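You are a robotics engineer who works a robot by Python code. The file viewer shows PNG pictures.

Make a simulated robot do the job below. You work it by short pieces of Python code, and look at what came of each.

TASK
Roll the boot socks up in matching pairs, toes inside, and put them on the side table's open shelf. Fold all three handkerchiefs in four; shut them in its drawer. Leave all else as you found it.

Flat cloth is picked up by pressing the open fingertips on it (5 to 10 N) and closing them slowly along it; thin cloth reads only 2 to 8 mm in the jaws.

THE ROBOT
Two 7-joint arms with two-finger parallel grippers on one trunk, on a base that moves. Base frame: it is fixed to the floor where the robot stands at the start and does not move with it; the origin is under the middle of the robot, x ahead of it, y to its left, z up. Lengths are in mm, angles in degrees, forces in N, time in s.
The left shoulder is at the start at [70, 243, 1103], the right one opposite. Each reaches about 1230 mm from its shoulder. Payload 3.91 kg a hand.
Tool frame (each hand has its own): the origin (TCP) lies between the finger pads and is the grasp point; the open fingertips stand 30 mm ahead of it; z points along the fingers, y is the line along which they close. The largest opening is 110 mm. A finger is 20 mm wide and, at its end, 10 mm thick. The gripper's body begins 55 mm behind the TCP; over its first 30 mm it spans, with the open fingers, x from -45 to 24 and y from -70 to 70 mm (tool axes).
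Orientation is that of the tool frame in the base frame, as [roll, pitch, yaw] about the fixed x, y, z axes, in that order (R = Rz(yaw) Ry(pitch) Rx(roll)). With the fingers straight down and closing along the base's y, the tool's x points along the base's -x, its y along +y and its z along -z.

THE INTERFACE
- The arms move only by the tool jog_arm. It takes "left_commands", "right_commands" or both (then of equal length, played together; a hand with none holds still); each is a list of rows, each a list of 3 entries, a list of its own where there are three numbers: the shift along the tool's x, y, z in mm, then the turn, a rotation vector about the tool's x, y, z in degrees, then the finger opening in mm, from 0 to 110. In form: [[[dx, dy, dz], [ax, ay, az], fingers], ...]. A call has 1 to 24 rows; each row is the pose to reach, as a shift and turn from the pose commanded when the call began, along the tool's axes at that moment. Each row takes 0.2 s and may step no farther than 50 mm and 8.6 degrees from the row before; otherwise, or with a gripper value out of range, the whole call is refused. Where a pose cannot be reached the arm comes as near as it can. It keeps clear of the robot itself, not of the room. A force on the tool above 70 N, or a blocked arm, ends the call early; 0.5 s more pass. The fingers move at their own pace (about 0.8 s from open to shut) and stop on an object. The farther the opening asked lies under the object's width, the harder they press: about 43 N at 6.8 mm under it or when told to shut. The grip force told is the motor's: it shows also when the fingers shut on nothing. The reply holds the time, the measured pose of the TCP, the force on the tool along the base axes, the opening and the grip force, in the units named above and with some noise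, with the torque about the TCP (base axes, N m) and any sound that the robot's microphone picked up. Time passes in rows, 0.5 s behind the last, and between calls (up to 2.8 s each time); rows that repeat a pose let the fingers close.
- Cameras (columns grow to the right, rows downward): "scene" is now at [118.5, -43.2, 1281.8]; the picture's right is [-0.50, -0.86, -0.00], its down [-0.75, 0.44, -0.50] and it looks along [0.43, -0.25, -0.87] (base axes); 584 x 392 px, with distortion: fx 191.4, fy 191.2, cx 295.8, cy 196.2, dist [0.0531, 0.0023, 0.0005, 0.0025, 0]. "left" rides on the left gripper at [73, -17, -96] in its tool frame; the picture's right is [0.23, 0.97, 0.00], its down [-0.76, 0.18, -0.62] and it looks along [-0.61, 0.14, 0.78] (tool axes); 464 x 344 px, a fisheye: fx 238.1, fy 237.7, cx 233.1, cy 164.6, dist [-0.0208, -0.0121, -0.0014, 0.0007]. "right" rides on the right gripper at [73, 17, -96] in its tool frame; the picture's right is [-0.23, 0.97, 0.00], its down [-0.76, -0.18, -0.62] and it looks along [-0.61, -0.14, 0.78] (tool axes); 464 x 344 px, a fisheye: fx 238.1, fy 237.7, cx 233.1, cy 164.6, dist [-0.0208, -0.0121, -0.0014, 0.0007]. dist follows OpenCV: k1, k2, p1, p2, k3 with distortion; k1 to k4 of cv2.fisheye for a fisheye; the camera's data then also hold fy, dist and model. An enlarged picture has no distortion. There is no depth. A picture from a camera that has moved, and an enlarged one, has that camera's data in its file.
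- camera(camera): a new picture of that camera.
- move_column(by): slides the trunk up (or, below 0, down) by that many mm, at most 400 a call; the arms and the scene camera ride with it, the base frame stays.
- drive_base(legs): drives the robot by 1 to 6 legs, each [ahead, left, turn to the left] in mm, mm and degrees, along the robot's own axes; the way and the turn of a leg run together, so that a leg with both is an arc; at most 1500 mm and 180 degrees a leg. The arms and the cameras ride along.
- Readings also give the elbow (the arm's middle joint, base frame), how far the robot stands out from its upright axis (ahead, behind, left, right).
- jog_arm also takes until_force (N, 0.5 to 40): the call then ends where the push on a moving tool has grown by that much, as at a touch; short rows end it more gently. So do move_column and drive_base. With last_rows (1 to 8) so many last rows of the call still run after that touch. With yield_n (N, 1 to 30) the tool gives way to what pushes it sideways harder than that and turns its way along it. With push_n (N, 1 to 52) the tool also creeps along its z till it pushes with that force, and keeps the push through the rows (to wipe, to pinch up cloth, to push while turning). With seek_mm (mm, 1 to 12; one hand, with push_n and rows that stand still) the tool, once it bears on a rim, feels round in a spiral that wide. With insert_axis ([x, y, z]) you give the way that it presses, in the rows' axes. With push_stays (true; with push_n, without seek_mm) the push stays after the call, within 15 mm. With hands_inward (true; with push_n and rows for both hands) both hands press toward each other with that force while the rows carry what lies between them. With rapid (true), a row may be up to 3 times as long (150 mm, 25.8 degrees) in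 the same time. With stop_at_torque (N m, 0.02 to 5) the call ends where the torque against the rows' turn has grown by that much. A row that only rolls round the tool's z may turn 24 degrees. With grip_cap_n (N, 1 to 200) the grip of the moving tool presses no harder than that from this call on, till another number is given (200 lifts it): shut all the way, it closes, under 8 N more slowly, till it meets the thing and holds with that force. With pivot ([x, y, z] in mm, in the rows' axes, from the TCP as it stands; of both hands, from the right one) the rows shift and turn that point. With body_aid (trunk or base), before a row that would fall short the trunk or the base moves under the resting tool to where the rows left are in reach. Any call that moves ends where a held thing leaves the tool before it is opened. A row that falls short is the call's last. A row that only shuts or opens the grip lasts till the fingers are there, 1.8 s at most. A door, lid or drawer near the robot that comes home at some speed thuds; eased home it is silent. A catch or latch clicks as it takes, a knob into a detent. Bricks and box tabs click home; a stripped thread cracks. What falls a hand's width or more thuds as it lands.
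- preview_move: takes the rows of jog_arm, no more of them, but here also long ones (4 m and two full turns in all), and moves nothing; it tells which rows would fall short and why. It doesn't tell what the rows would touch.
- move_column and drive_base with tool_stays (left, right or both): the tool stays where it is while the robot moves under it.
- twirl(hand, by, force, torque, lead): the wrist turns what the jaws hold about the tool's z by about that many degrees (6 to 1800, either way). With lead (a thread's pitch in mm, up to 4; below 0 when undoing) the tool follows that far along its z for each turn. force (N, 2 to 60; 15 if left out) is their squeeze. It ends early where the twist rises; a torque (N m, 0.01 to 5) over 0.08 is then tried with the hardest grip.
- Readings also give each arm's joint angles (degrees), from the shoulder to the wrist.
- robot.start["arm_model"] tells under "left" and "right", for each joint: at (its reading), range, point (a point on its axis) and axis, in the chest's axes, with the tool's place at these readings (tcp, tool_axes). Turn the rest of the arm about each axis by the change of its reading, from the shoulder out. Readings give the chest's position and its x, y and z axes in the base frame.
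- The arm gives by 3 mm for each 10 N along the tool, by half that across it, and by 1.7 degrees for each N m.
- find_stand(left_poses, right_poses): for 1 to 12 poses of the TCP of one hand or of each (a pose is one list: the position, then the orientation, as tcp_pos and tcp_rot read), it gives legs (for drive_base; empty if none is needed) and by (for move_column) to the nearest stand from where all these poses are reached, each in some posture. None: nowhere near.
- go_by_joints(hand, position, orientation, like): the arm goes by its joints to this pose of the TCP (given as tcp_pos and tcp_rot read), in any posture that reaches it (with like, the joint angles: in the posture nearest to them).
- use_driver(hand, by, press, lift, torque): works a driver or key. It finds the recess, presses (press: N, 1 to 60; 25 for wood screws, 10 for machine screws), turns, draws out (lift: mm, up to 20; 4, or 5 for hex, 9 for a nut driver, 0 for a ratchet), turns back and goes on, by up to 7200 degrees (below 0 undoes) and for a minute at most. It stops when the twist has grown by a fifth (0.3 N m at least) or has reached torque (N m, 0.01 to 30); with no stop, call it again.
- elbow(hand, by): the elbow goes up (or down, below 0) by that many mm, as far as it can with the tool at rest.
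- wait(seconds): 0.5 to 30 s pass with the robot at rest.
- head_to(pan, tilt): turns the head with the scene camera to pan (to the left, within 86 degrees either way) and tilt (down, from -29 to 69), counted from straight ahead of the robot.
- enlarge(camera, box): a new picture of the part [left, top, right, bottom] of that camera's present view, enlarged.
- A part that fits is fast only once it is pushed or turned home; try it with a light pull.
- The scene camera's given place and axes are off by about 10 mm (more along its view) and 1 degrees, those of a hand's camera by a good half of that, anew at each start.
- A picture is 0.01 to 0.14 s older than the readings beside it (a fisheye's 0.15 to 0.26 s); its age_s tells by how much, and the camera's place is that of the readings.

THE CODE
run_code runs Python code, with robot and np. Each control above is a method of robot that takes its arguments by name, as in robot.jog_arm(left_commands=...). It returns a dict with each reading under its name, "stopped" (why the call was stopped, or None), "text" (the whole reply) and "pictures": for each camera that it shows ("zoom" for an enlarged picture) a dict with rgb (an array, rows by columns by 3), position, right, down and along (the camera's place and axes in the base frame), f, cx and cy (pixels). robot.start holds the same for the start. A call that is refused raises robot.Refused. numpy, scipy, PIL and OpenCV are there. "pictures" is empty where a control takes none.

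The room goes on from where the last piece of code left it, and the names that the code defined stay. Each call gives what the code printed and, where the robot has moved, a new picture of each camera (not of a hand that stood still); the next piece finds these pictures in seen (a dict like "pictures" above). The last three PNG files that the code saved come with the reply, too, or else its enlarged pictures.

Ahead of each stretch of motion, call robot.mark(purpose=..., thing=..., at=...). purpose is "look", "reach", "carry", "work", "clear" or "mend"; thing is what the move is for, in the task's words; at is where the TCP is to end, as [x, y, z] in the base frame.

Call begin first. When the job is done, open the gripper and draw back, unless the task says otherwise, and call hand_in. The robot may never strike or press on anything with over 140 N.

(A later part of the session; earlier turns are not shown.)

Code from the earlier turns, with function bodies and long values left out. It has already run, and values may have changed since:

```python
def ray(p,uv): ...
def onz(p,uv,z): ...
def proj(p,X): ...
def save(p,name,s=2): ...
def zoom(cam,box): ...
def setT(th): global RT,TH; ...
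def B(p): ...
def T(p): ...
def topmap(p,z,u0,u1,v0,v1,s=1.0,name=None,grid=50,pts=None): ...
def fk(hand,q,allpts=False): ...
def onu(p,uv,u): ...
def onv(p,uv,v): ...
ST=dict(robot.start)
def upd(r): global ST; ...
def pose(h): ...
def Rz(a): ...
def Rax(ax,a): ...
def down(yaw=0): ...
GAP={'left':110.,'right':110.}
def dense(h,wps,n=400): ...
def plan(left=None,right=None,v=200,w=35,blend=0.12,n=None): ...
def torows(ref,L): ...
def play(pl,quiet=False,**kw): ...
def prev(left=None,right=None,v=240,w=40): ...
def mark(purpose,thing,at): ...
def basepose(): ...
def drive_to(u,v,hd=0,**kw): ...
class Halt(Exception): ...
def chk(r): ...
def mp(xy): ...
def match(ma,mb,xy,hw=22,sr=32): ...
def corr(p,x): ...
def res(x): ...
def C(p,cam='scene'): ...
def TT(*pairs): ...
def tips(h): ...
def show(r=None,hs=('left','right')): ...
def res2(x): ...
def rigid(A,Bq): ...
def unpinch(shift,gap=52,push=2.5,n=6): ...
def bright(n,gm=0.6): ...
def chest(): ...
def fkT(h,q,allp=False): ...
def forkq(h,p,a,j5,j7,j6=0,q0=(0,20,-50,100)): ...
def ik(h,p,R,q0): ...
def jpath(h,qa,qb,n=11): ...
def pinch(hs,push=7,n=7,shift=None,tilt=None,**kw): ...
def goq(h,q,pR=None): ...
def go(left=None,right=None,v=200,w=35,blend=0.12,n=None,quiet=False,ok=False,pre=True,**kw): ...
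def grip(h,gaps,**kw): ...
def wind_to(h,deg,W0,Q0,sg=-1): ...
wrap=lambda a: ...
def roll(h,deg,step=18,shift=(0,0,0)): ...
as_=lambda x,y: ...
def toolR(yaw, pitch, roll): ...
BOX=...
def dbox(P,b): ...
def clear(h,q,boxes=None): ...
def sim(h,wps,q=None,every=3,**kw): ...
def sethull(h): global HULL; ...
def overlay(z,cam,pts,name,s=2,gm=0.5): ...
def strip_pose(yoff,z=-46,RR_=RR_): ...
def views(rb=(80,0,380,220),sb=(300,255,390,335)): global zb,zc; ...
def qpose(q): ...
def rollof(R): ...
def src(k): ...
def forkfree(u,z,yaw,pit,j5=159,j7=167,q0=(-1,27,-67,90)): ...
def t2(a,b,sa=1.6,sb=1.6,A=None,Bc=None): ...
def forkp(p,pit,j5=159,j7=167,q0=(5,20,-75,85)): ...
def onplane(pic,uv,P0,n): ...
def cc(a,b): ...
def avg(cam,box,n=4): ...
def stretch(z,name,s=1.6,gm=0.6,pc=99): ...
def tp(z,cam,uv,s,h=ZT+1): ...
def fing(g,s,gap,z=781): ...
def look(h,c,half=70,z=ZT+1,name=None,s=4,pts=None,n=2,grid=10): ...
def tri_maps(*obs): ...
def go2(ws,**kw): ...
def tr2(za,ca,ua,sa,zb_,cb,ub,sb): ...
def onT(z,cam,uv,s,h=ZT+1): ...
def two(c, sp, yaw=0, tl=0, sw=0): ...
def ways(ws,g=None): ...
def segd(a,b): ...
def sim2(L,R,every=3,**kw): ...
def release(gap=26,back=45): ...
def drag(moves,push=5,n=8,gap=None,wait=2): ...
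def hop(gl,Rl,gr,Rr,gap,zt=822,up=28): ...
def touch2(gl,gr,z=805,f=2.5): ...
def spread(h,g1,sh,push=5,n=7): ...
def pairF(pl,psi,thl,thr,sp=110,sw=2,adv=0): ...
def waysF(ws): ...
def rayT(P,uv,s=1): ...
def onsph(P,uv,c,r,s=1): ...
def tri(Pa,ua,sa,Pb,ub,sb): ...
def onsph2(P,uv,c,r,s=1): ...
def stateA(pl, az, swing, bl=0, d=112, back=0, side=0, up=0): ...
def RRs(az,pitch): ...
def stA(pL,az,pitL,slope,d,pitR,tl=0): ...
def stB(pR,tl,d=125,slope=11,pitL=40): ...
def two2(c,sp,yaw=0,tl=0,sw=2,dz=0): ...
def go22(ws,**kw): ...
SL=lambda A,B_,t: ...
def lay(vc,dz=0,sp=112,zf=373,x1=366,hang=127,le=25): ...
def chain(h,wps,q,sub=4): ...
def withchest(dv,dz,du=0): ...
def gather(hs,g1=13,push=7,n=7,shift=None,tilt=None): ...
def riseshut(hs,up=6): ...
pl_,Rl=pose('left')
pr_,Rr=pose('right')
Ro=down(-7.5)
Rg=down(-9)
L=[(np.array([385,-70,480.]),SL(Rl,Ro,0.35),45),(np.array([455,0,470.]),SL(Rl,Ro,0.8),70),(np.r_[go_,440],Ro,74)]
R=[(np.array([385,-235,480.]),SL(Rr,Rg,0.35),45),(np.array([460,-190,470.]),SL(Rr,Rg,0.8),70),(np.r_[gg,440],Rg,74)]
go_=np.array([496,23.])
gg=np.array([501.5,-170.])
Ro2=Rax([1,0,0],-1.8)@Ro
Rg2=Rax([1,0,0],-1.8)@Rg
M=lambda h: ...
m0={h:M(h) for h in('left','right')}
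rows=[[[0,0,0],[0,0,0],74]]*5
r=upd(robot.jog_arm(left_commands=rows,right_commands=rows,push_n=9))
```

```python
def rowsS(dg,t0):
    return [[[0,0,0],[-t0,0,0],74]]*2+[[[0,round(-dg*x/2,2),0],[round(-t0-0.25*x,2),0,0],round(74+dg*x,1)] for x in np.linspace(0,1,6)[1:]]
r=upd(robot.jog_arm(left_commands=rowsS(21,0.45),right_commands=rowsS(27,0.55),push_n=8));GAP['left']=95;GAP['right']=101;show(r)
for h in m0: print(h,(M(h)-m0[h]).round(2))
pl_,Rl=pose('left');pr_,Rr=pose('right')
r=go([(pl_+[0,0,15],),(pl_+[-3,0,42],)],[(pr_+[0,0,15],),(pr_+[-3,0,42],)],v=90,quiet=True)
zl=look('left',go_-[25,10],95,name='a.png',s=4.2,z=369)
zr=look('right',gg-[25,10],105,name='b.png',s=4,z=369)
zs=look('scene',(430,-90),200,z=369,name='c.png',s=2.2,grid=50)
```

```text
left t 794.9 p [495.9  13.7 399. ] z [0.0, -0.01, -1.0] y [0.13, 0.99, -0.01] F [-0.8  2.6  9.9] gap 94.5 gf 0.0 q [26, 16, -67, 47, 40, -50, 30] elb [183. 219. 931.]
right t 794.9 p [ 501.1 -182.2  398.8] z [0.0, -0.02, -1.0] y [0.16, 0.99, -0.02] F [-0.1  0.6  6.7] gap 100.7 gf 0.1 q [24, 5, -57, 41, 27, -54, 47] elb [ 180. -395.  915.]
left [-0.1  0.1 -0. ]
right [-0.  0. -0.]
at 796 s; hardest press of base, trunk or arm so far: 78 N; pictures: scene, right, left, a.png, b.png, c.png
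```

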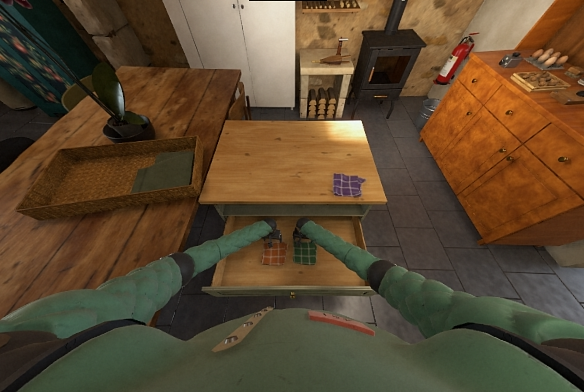

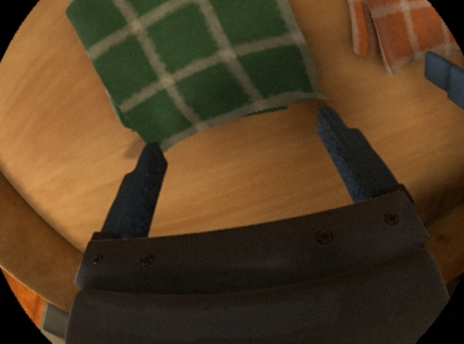

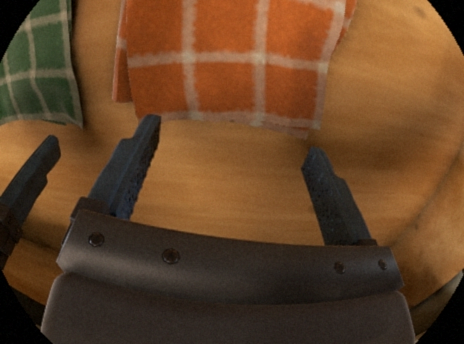

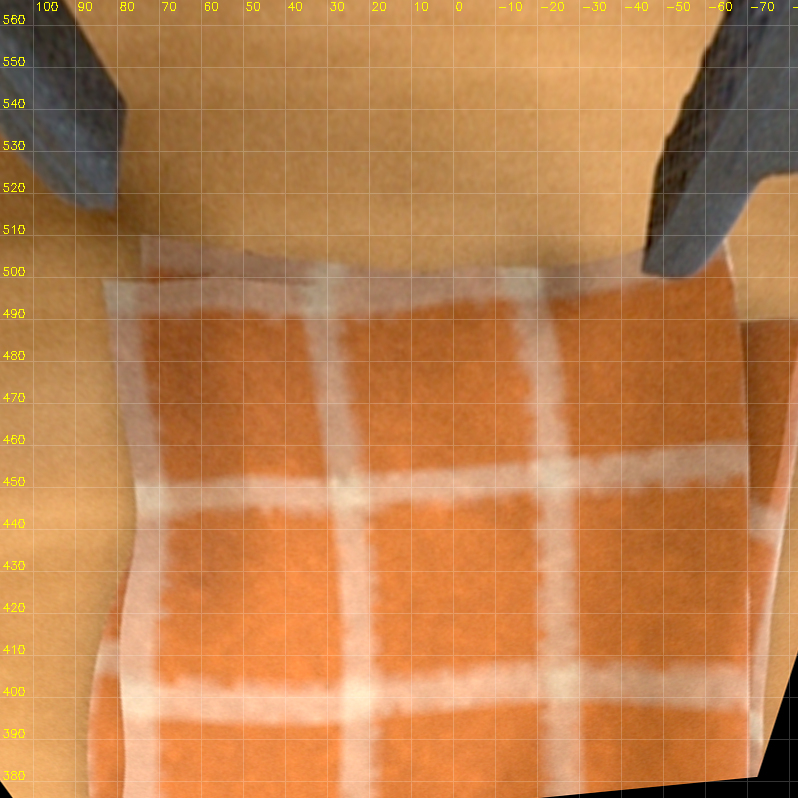

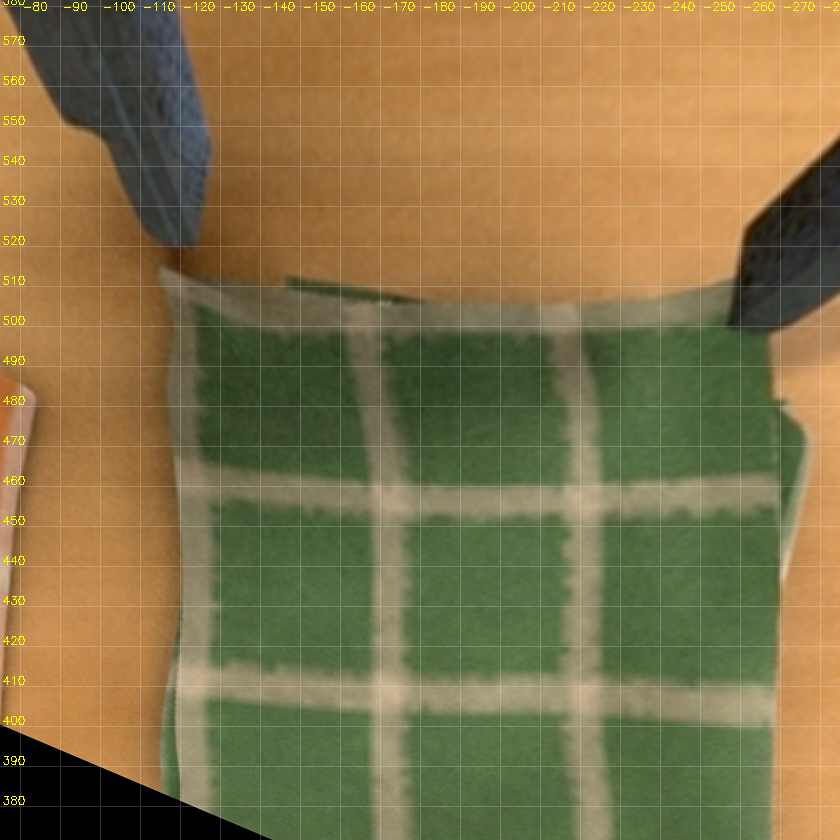

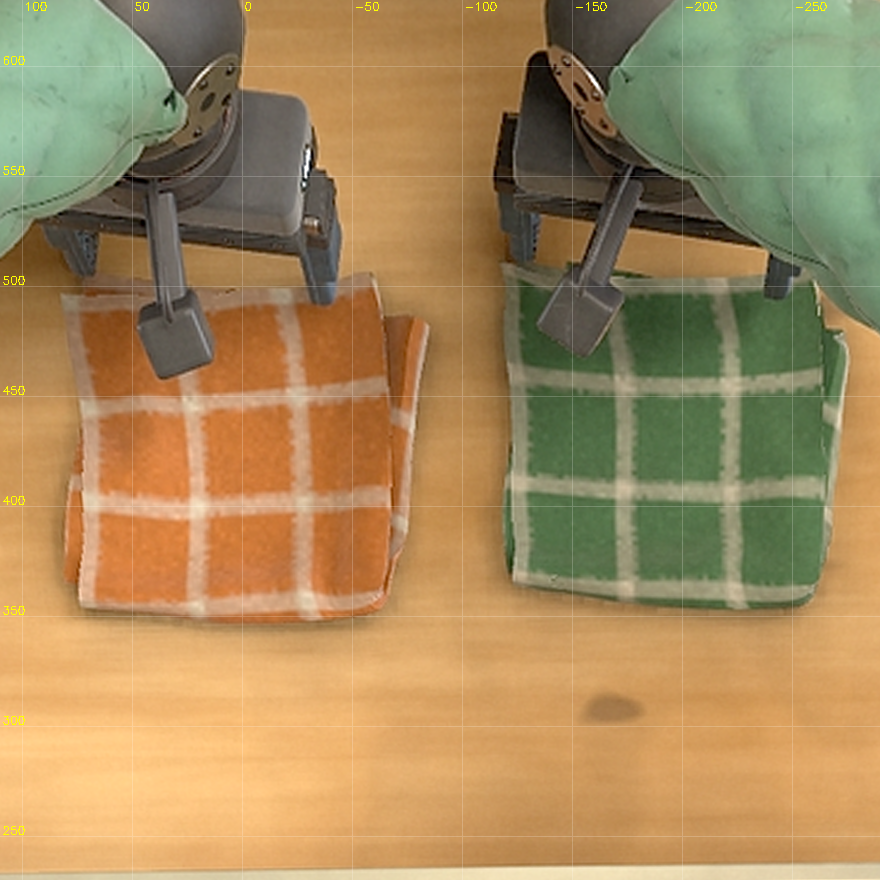

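```python
pl_,Rl=pose('left');pr_,Rr=pose('right')
sp=108;c=np.array([597,-402.]);yw=-2
a3,b3=two((c[0],c[1],850),sp,yw,0,2);a2,b2=two((575,c[1],885),sp+10,yw,-2,2)
Tl=Rax([0,1,0],-6)
L=[(np.array([445,0,500.]),Tl@down(-15),85),(np.array([425,-110,690.]),Tl@down(-45),65),(np.array([450,-250,850.]),Tl@down(-75),52),a2+(50,),a3+(50,)]
R=[(np.array([445,-205,500.]),Tl@down(0),85),(np.array([425,-310,690.]),Tl@down(35),65),(np.array([450,-410,850.]),Tl@down(70),52),b2+(50,),b3+(50,)]
sim2(L,R,every=3,v=220,w=38)
mark('reach','purple handkerchief',np.r_[a3[0][:2],814])
r=go(L,R,v=220,w=38)
s=(Rz(yw)@[1,0,0])[:2]
zl=look('left',a3[0][:2],60,name='a.png',s=6,z=785,pts=fing(a3[0][:2],s,50,785))
zr=look('right',b3[0][:2],60,name='b.png',s=6,z=785,pts=fing(b3[0][:2],s,50,785))
zs=look('scene',(430,-90),200,z=369,name='c.png',s=2.2,grid=50)
```

```text
0 [486, 11, 446] [25, 21, -67, 60, 37, -56, 34] (56, 'hand', 'case') e0 | [490, -186, 446] [21, 11, -57, 55, 25, -61, 50] (52, 'hand', 'case') e0 arms 93
3 [442, -22, 537] [23, 28, -71, 82, 28, -63, 37] (76, 'wrist', 'top') e0 | [442, -226, 537] [17, 24, -61, 81, 23, -67, 45] (76, 'wrist', 'top') e0 arms 100
6 [430, -85, 647] [29, 29, -76, 95, 30, -75, 28] (68, 'hand', 'top') e0 | [430, -286, 647] [21, 36, -64, 98, 30, -73, 30] (77, 'hand', 'top') e0 arms 97
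9 [434, -161, 748] [36, 25, -79, 102, 34, -85, 18] (59, 'hand', 'top') e0 | [434, -346, 748] [26, 47, -66, 110, 38, -76, 12] (62, 'hand', 'top') e0 arms 81
12 [457, -244, 838] [45, 18, -81, 102, 41, -91, 6] (123, 'hand', 'top') e0 | [456, -404, 838] [33, 55, -66, 116, 47, -77, -10] (123, 'hand', 'top') e0 arms 57
15 [544, -318, 874] [52, 9, -79, 88, 50, -90, -13] (149, 'hand', 'top') e0 | [541, -447, 874] [41, 55, -65, 107, 58, -78, -34] (149, 'hand', 'top') e0 arms 28
18 [599, -348, 850] [53, 4, -79, 75, 53, -86, -24] (124, 'hand', 'top') e0 | [595, -456, 850] [44, 51, -66, 97, 62, -78, -45] (124, 'hand', 'top') e0 arms 8
left t 801.4 p [ 597.9 -347.3  850.5] z [0.0, -0.03, -1.0] y [1.0, -0.03, 0.0] F [-0.2 -0.2 -0.5] gap 52.1 gf 0.0 q [54, 5, -79, 77, 54, -86, -23] elb [ 382.  117. 1088.]
right t 801.4 p [ 595.7 -456.   849.4] z [-0.0, 0.04, -1.0] y [-1.0, 0.03, 0.0] F [-0.2 -1.1  1. ] gap 49.3 gf 0.0 q [44, 51, -66, 98, 62, -79, -44] elb [ 212. -776. 1148.]
at 801 s; hardest press of base, trunk or arm so far: 78 N; pictures: scene, right, left, a.png, b.png, c.png
```

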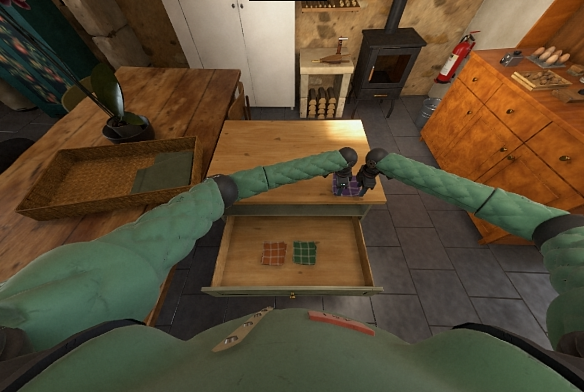

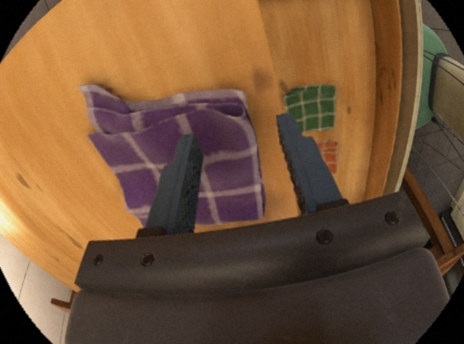

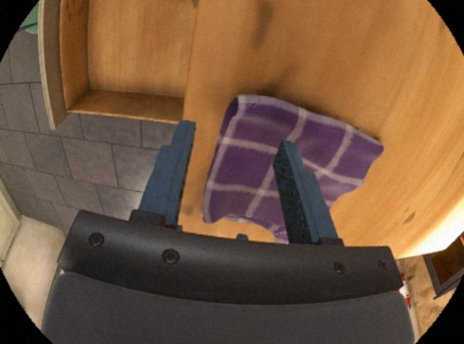

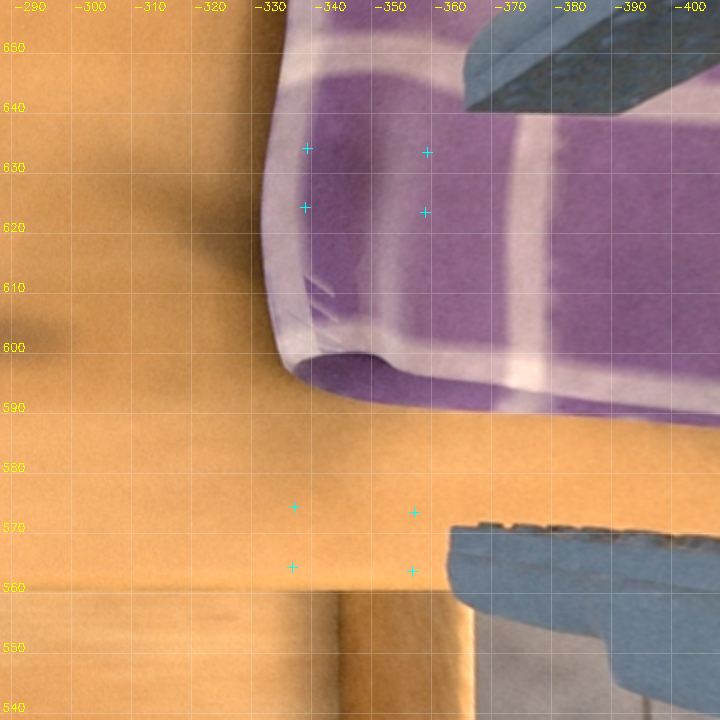

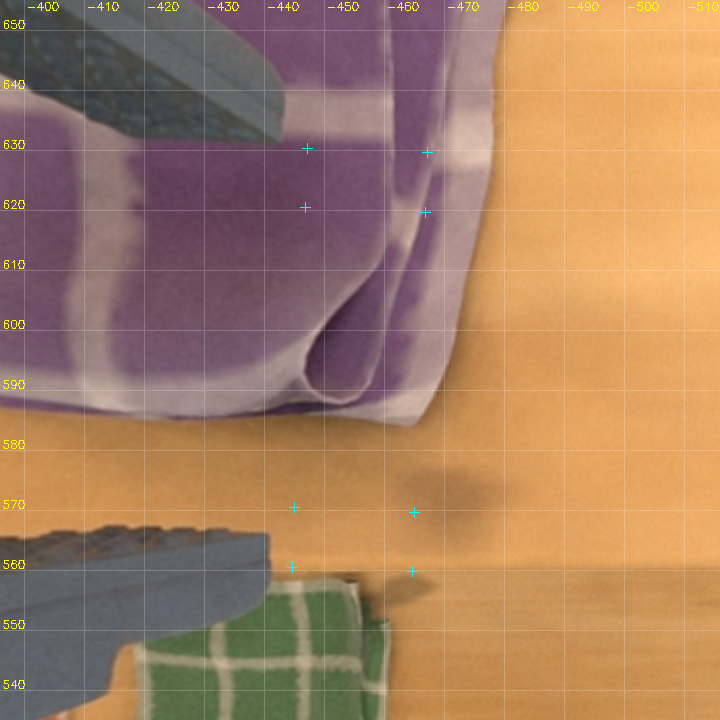

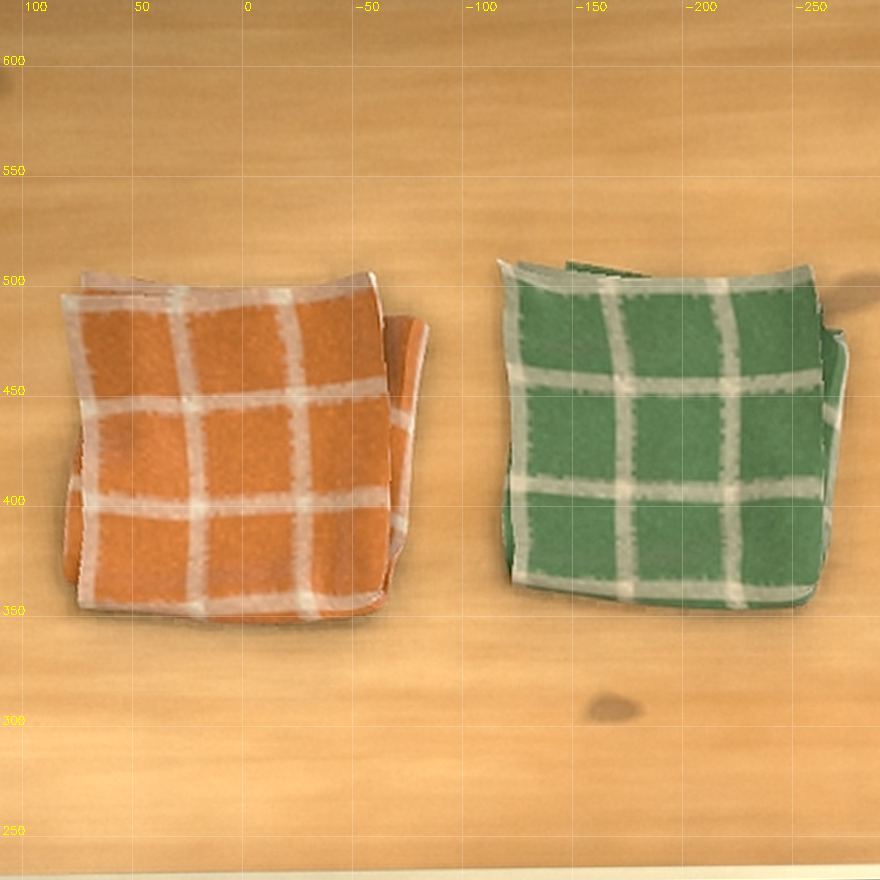

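```python
gl=np.array([599,-346.]);gr=np.array([592.5,-453.])
a_,b_=two((0,0,0),106,-3,-3,2)
r=go([(np.r_[gl,834],a_[1],47)],[(np.r_[gr,834],b_[1],46)],v=60,quiet=True)
r=go([(np.r_[gl,822],)],[(np.r_[gr,822],)],v=40,quiet=True)
r=go([(np.r_[gl,807],)],[(np.r_[gr,807],)],v=20,until_force=2.5,ok=True,quiet=True)
r=gather(('left','right'),g1=14,push=4,n=6,shift={'left':16.5,'right':-16})
zl=avg('left',[185,70,305,190],3);stretch(zl,'a.png',1.8);zr=avg('right',[180,70,300,190],3);stretch(zr,'b.png',1.8)
zs=avg('scene',[325,168,372,204],3);stretch(zs,'c.png',1.5,0.7)
```

```text
left t 807.4 p [ 615.  -346.8  812. ] z [0.05, -0.03, -1.0] y [1.0, -0.06, 0.05] F [-2.1 -1.1  4.8] gap 12.7 gf 1.4 q [53, 4, -80, 72, 51, -81, -26] elb [ 377.  107. 1080.]
right t 807.4 p [ 607.6 -453.8  813.1] z [0.05, 0.04, -1.0] y [-1.0, 0.05, -0.05] F [-1.4  0.3  4.2] gap 12.2 gf 1.4 q [42, 49, -67, 95, 58, -74, -44] elb [ 212. -764. 1131.]
at 807 s; hardest press of base, trunk or arm so far: 78 N; pictures: scene, right, left, a.png, b.png, c.png
```

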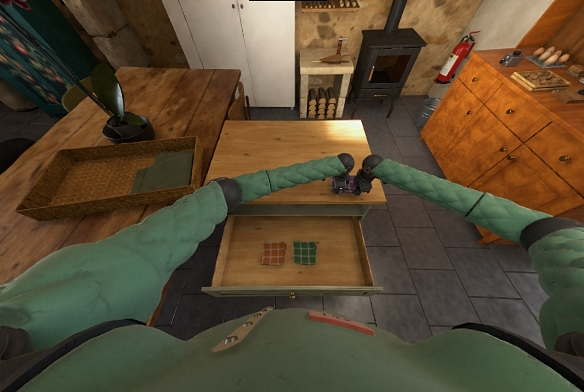

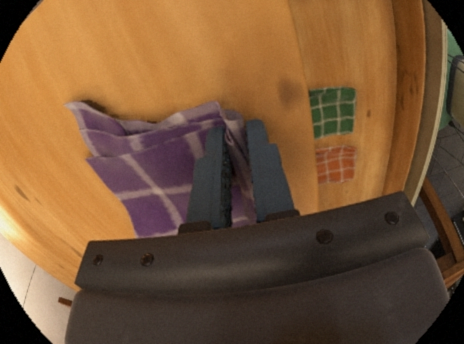

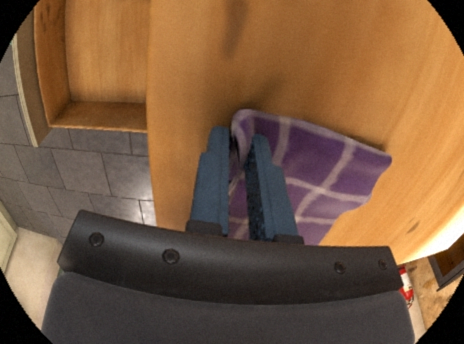

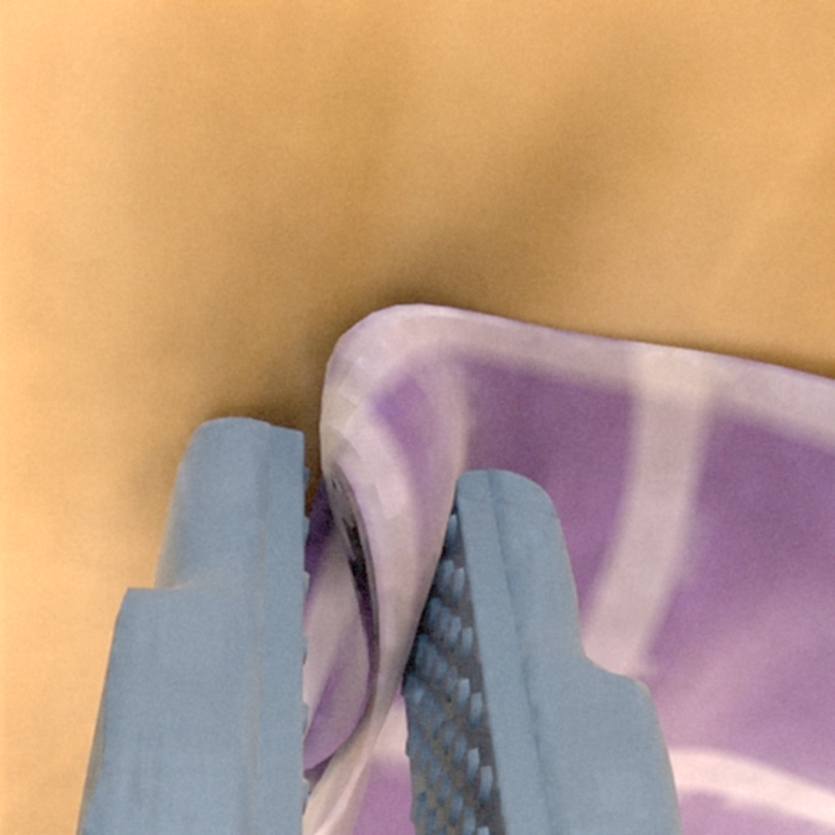

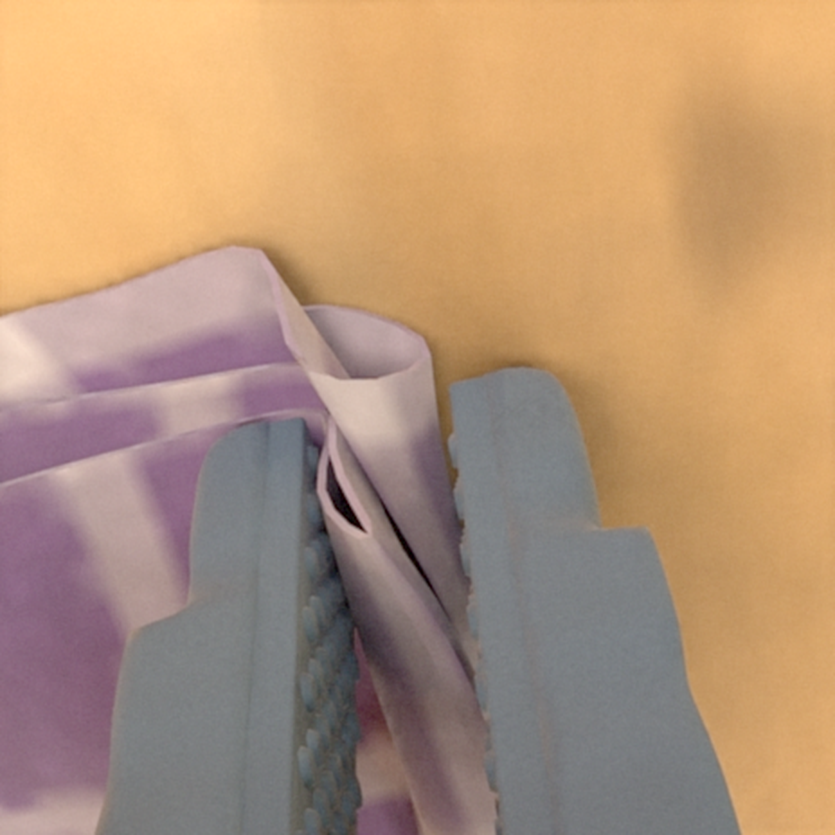

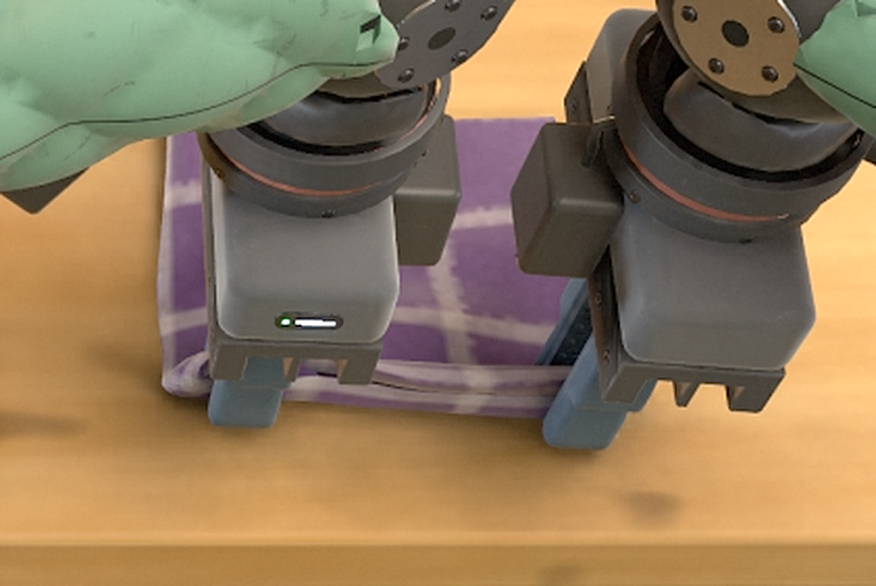

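```python
r=riseshut(('left','right'),2.5)
zl=avg('left',[195,80,295,180],3);stretch(zl,'a.png',1.6);zr=avg('right',[190,80,290,180],3);stretch(zr,'b.png',1.8)
```

```text
left t 809.4 p [ 615.2 -346.6  813.4] z [0.05, -0.04, -1.0] y [1.0, -0.06, 0.05] F [-0.6 -0.   0.7] gap 2.5 gf 42.9 q [53, 4, -80, 73, 51, -81, -26] elb [ 376.  108. 1080.]
right t 809.4 p [ 608.4 -453.4  815.5] z [0.05, 0.03, -1.0] y [-1.0, 0.05, -0.05] F [-0.2 -0.6  1.1] gap 2.7 gf 43.2 q [43, 49, -67, 95, 58, -75, -44] elb [ 212. -764. 1132.]
at 809 s; hardest press of base, trunk or arm so far: 78 N; pictures: scene, right, left, a.png, b.png
```

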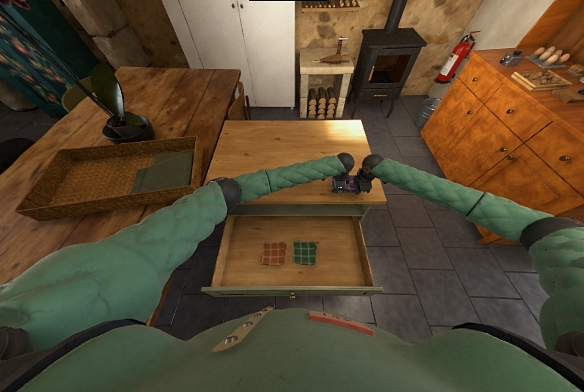

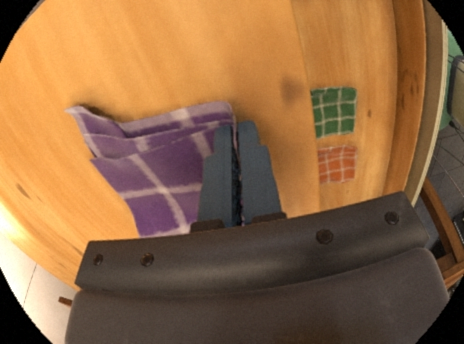

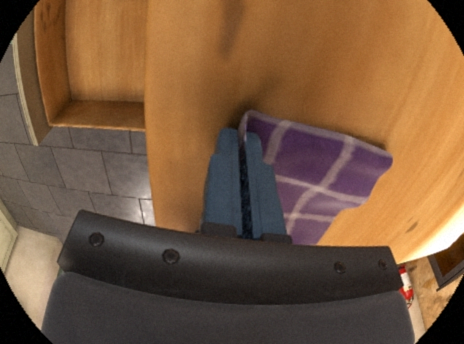

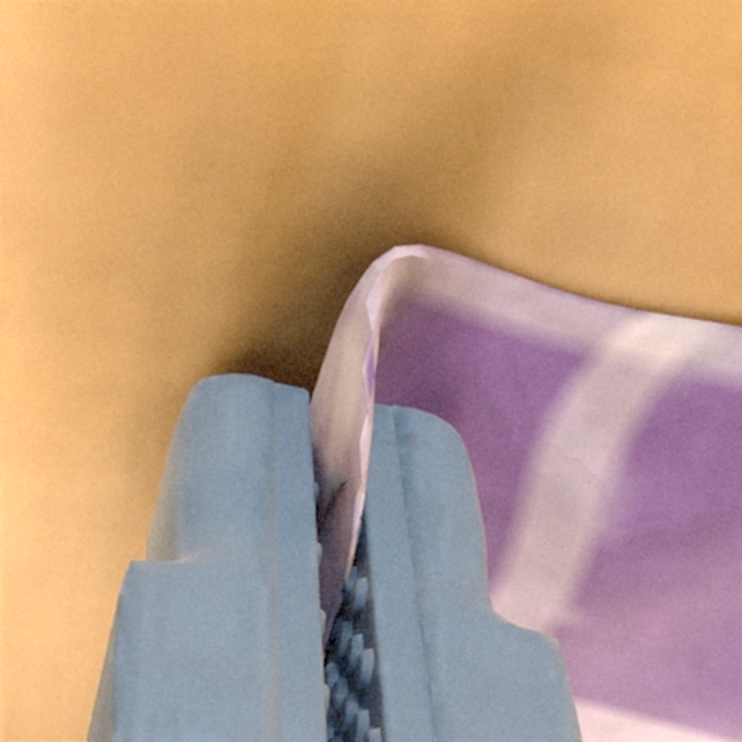

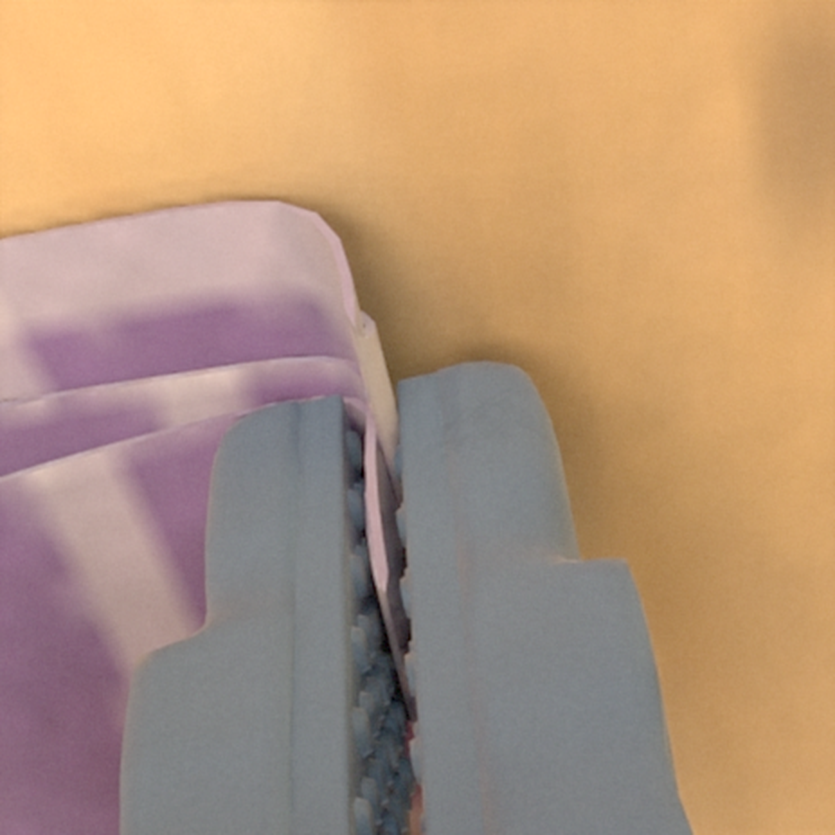

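```python
mark('carry','purple handkerchief',[360,-300,404])
pl_,Rl=pose('left');pr_,Rr=pose('right');c=(pl_+pr_)/2;sp=108;vc=c[1]
r=go22([((c[0]+4,vc,850),sp,-3.5,-3,2,-2),((c[0]+22,vc,905),sp,-2,-2,2,-2),((c[0]+30,vc,968),sp,0,0,2,-2)],v=110,w=30)
zs=avg('scene',[318,150,388,210],3);stretch(zs,'c.png',1.7,0.7)
zl=avg('left',[170,20,310,160],2);stretch(zl,'a.png',1.5);zr=avg('right',[170,20,310,160],2);stretch(zr,'b.png',1.5)
```

```text
left t 811.9 p [ 641.9 -346.6  967.2] z [0.0, -0.04, -1.0] y [1.0, 0.0, 0.0] F [-0.5  0.1 -0.4] gap 2.5 gf 42.5 q [60, 5, -74, 79, 58, -93, -22] elb [ 414.  115. 1138.]
right t 811.9 p [ 641.1 -454.3  968.4] z [0.0, 0.03, -1.0] y [-1.0, 0.0, -0.0] F [-0.4 -0.6  1.1] gap 2.7 gf 43.0 q [51, 50, -62, 100, 67, -88, -46] elb [ 244. -775. 1183.]
at 813 s; hardest press of base, trunk or arm so far: 78 N; pictures: scene, right, left, c.png, a.png, b.png
```

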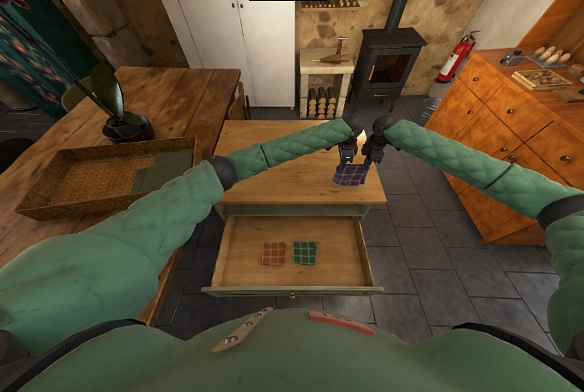

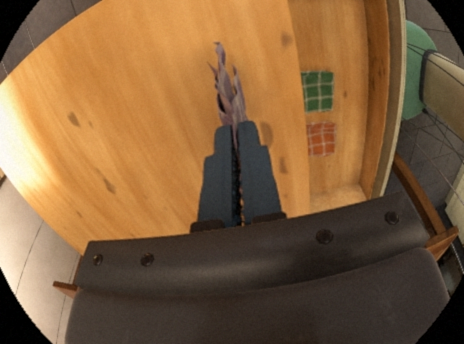

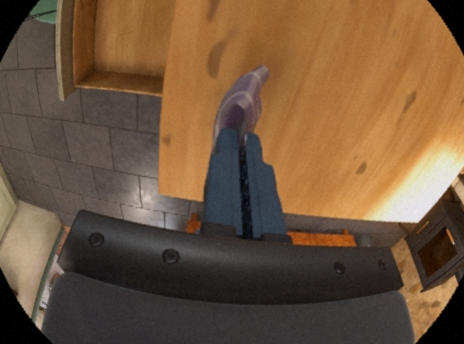

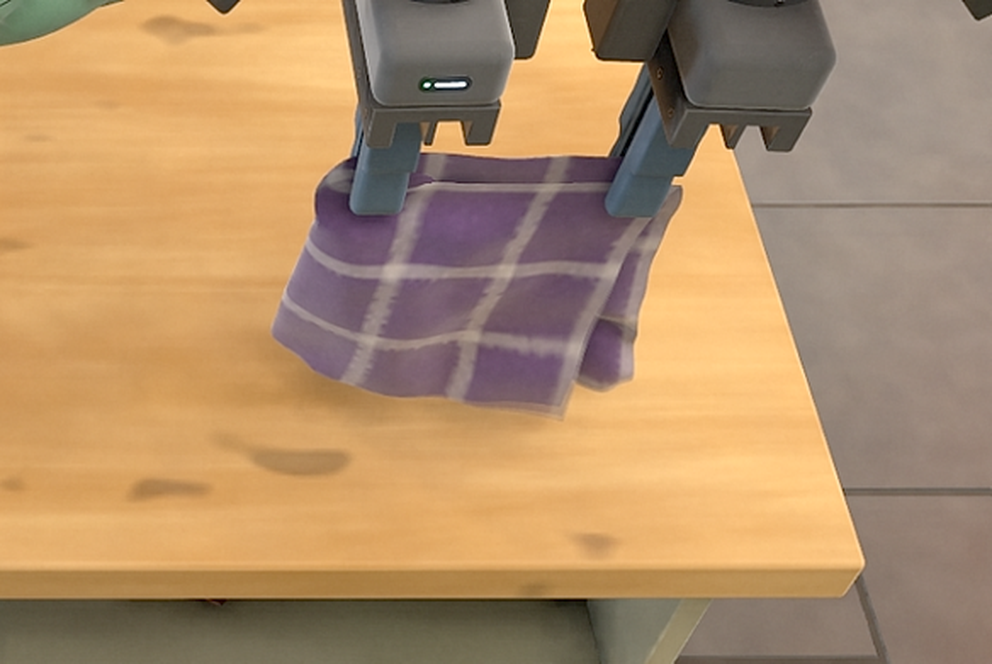

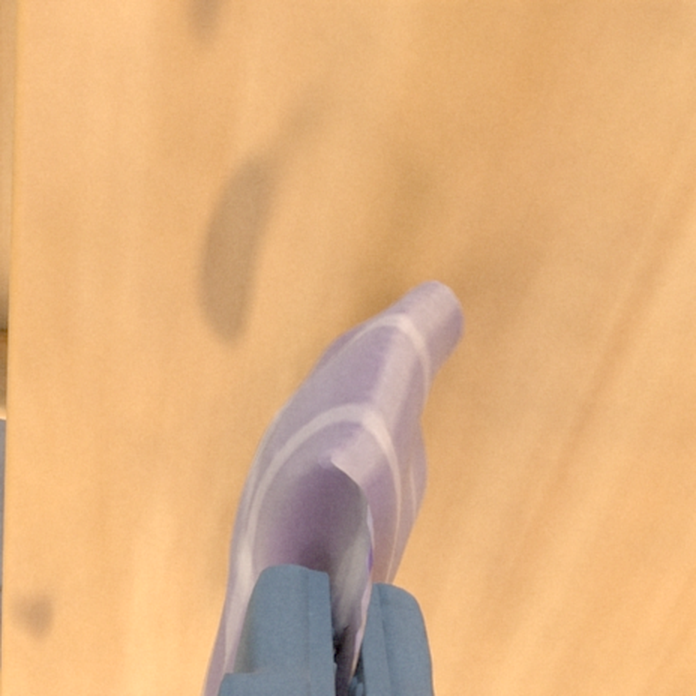

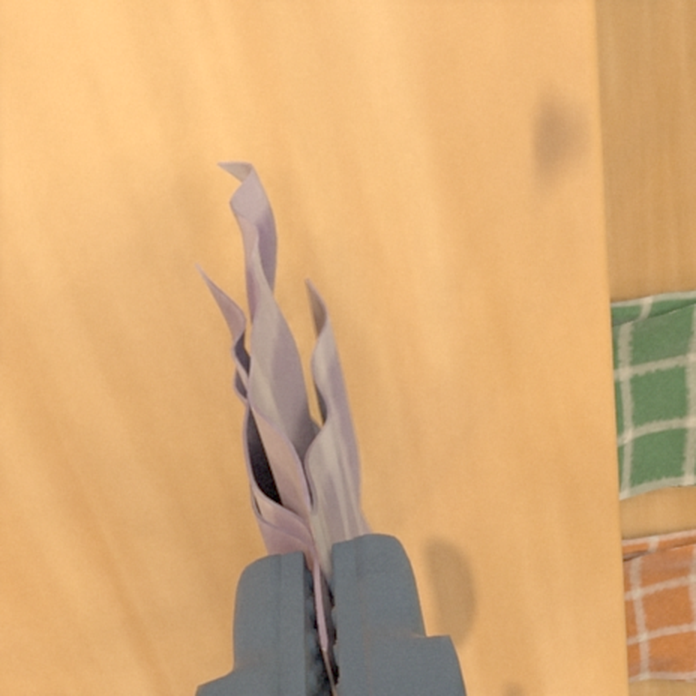

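```python
zl=avg('left',[50,0,190,130],3);stretch(zl,'a.png',1.8,0.7)
zs=avg('scene',[335,205,395,300],3);stretch(zs,'c.png',1.6,0.7)
zz=look('left',(400,-470),140,z=367,name='b.png',s=3,grid=20)
```

```text
at 813 s; hardest press of base, trunk or arm so far: 78 N; pictures: a.png, c.png, b.png
```

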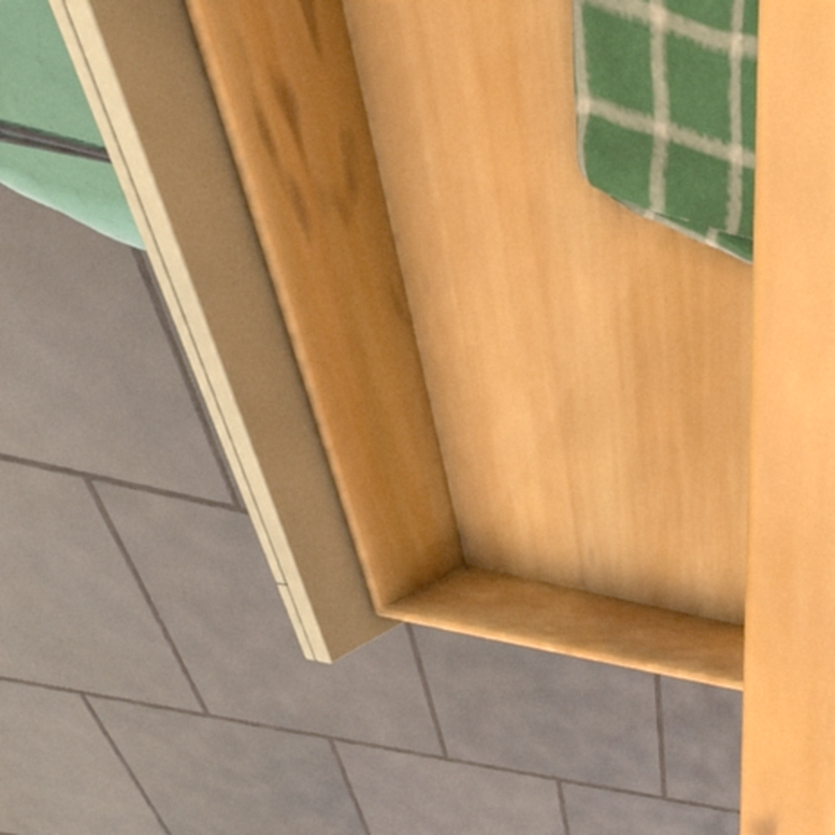

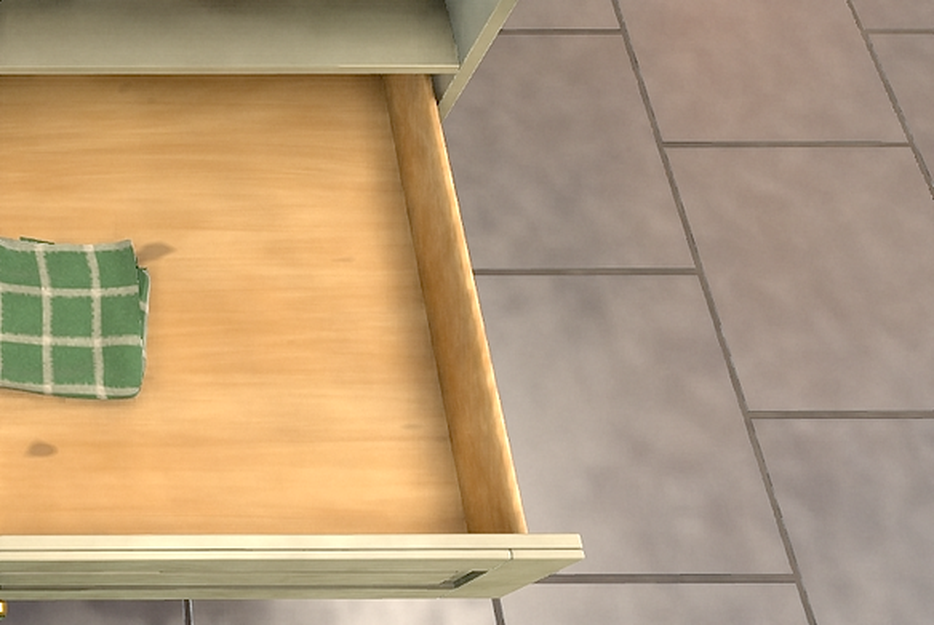

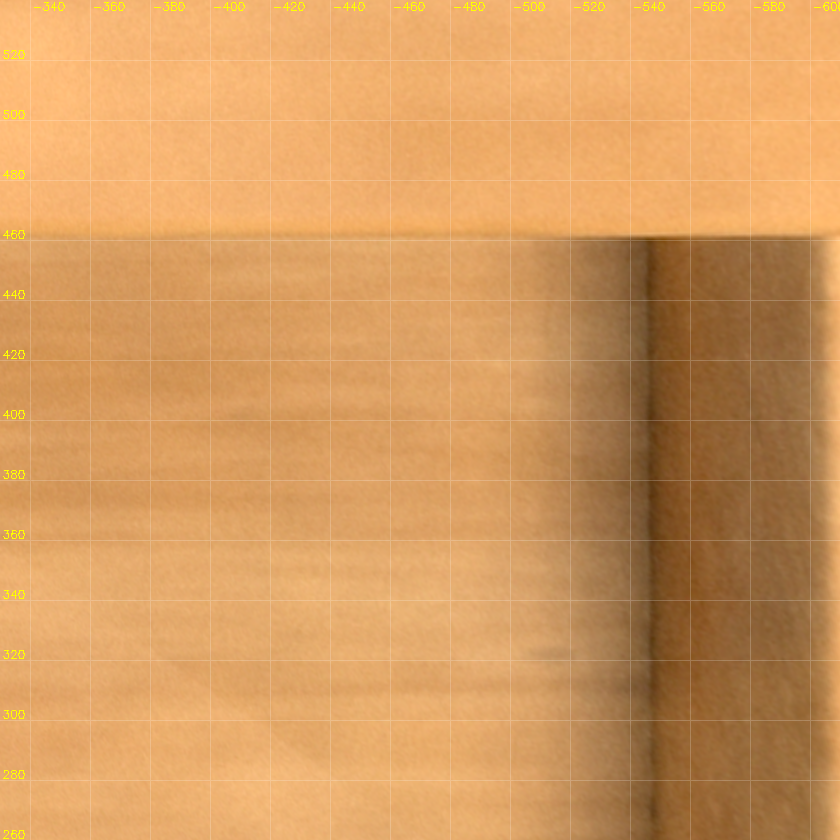

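```python
BOX['dR']=([214,-560,335],[600,-542,500]);BOX['dfloor']=([214,-530,340],[600,290,366.5])
vo=-366
LW=lay(vo,-2,sp,zf=368,hang=130,x1=360)
ws=[((560,-395,968),sp,0,-3,2,-2),((462,vo-4,925),sp,0,-6,2,-2)]+LW
X=[two2(*w) for w in ws];sim2([x[0] for x in X],[x[1] for x in X],every=4,v=170,w=30)
r=go22(ws[:5],v=180,w=30,quiet=True)
r=go22(ws[5:],v=110,w=30)
mark('clear','purple handkerchief',[342,-312,458])
r=release(gap=26,back=52)
zl=avg('left',[150,20,390,220],3);stretch(zl,'a.png',1.6,0.55);zr=avg('right',[90,20,330,220],3);stretch(zr,'b.png',1.6,0.55)
zs=look('scene',(430,-370),130,z=369,name='c.png',s=3,grid=50)
```

```text
0 [634, -346, 967] [60, 5, -74, 79, 58, -93, -21] (241, 'hand', 'top') e0 | [633, -454, 968] [51, 51, -62, 100, 67, -88, -46] (242, 'hand', 'top') e0 arms 8
4 [517, -330, 948] [55, 10, -78, 97, 51, -95, -10] (225, 'hand', 'top') e0 | [517, -438, 950] [43, 58, -64, 116, 61, -83, -37] (227, 'hand', 'top') e0 arms 8
8 [458, -314, 855] [49, 13, -85, 100, 41, -89, -6] (142, 'hand', 'top') e0 | [458, -422, 857] [35, 59, -68, 118, 48, -74, -31] (144, 'hand', 'top') e0 arms 8
12 [470, -312, 726] [44, 11, -90, 89, 31, -77, -7] (29, 'hand', 'top') e0 | [470, -420, 728] [29, 53, -71, 107, 36, -62, -31] (31, 'hand', 'top') e0 arms 8
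16 [498, -312, 598] [40, 6, -93, 71, 25, -63, -8] (39, 'hand', 'top') e0 | [497, -420, 600] [26, 45, -72, 90, 28, -50, -32] (38, 'hand', 'top') e0 arms 8
20 [460, -312, 487] [34, 1, -96, 56, 17, -53, -4] (83, 'hand', 'case') e0 | [460, -420, 488] [21, 39, -72, 77, 19, -40, -28] (69, 'hand', 'dR') e0 arms 8
24 [367, -312, 408] [27, -2, -99, 49, 1, -49, 8] (27, 'wrist', 'drawer0') e0 | [366, -420, 410] [9, 35, -66, 72, -2, -32, -17] (10, 'hand', 'dR') e0 arms 8
25 [360, -312, 404] [26, -2, -99, 49, 1, -48, 9] (20, 'wrist', 'drawer0') e0 | [360, -420, 406] [9, 35, -66, 72, -3, -32, -17] (10, 'hand', 'dR') e0 arms 8
left t 820.5 p [ 360.2 -313.   403.5] z [0.42, -0.03, -0.91] y [0.91, 0.0, 0.42] F [ 0.1  0.2 -0.8] gap 2.5 gf 42.8 q [26, -2, -99, 49, 1, -48, 9] elb [172.  52. 915.]
right t 820.5 p [ 360.1 -420.3  405.2] z [0.43, 0.03, -0.9] y [-0.9, -0.0, -0.43] F [-0.3 -1.   1.1] gap 2.7 gf 42.6 q [9, 35, -67, 72, -4, -32, -16] elb [  33. -662.  948.]
left t 822.5 p [ 344.3 -311.1  453. ] z [0.42, -0.03, -0.91] y [0.91, 0.0, 0.42] F [-0.2  0.4 -0.6] gap 25.5 gf 0.0 q [27, 3, -99, 62, 1, -56, 8] elb [184.  99. 917.]
right t 822.5 p [ 343.8 -422.1  455.2] z [0.43, 0.03, -0.9] y [-0.9, -0.0, -0.43] F [-0.5 -1.2  0.9] gap 25.8 gf 0.1 q [8, 40, -66, 82, -2, -37, -16] elb [  17. -702.  971.]
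at 823 s; hardest press of base, trunk or arm so far: 78 N; pictures: scene, right, left, a.png, b.png, c.png
```

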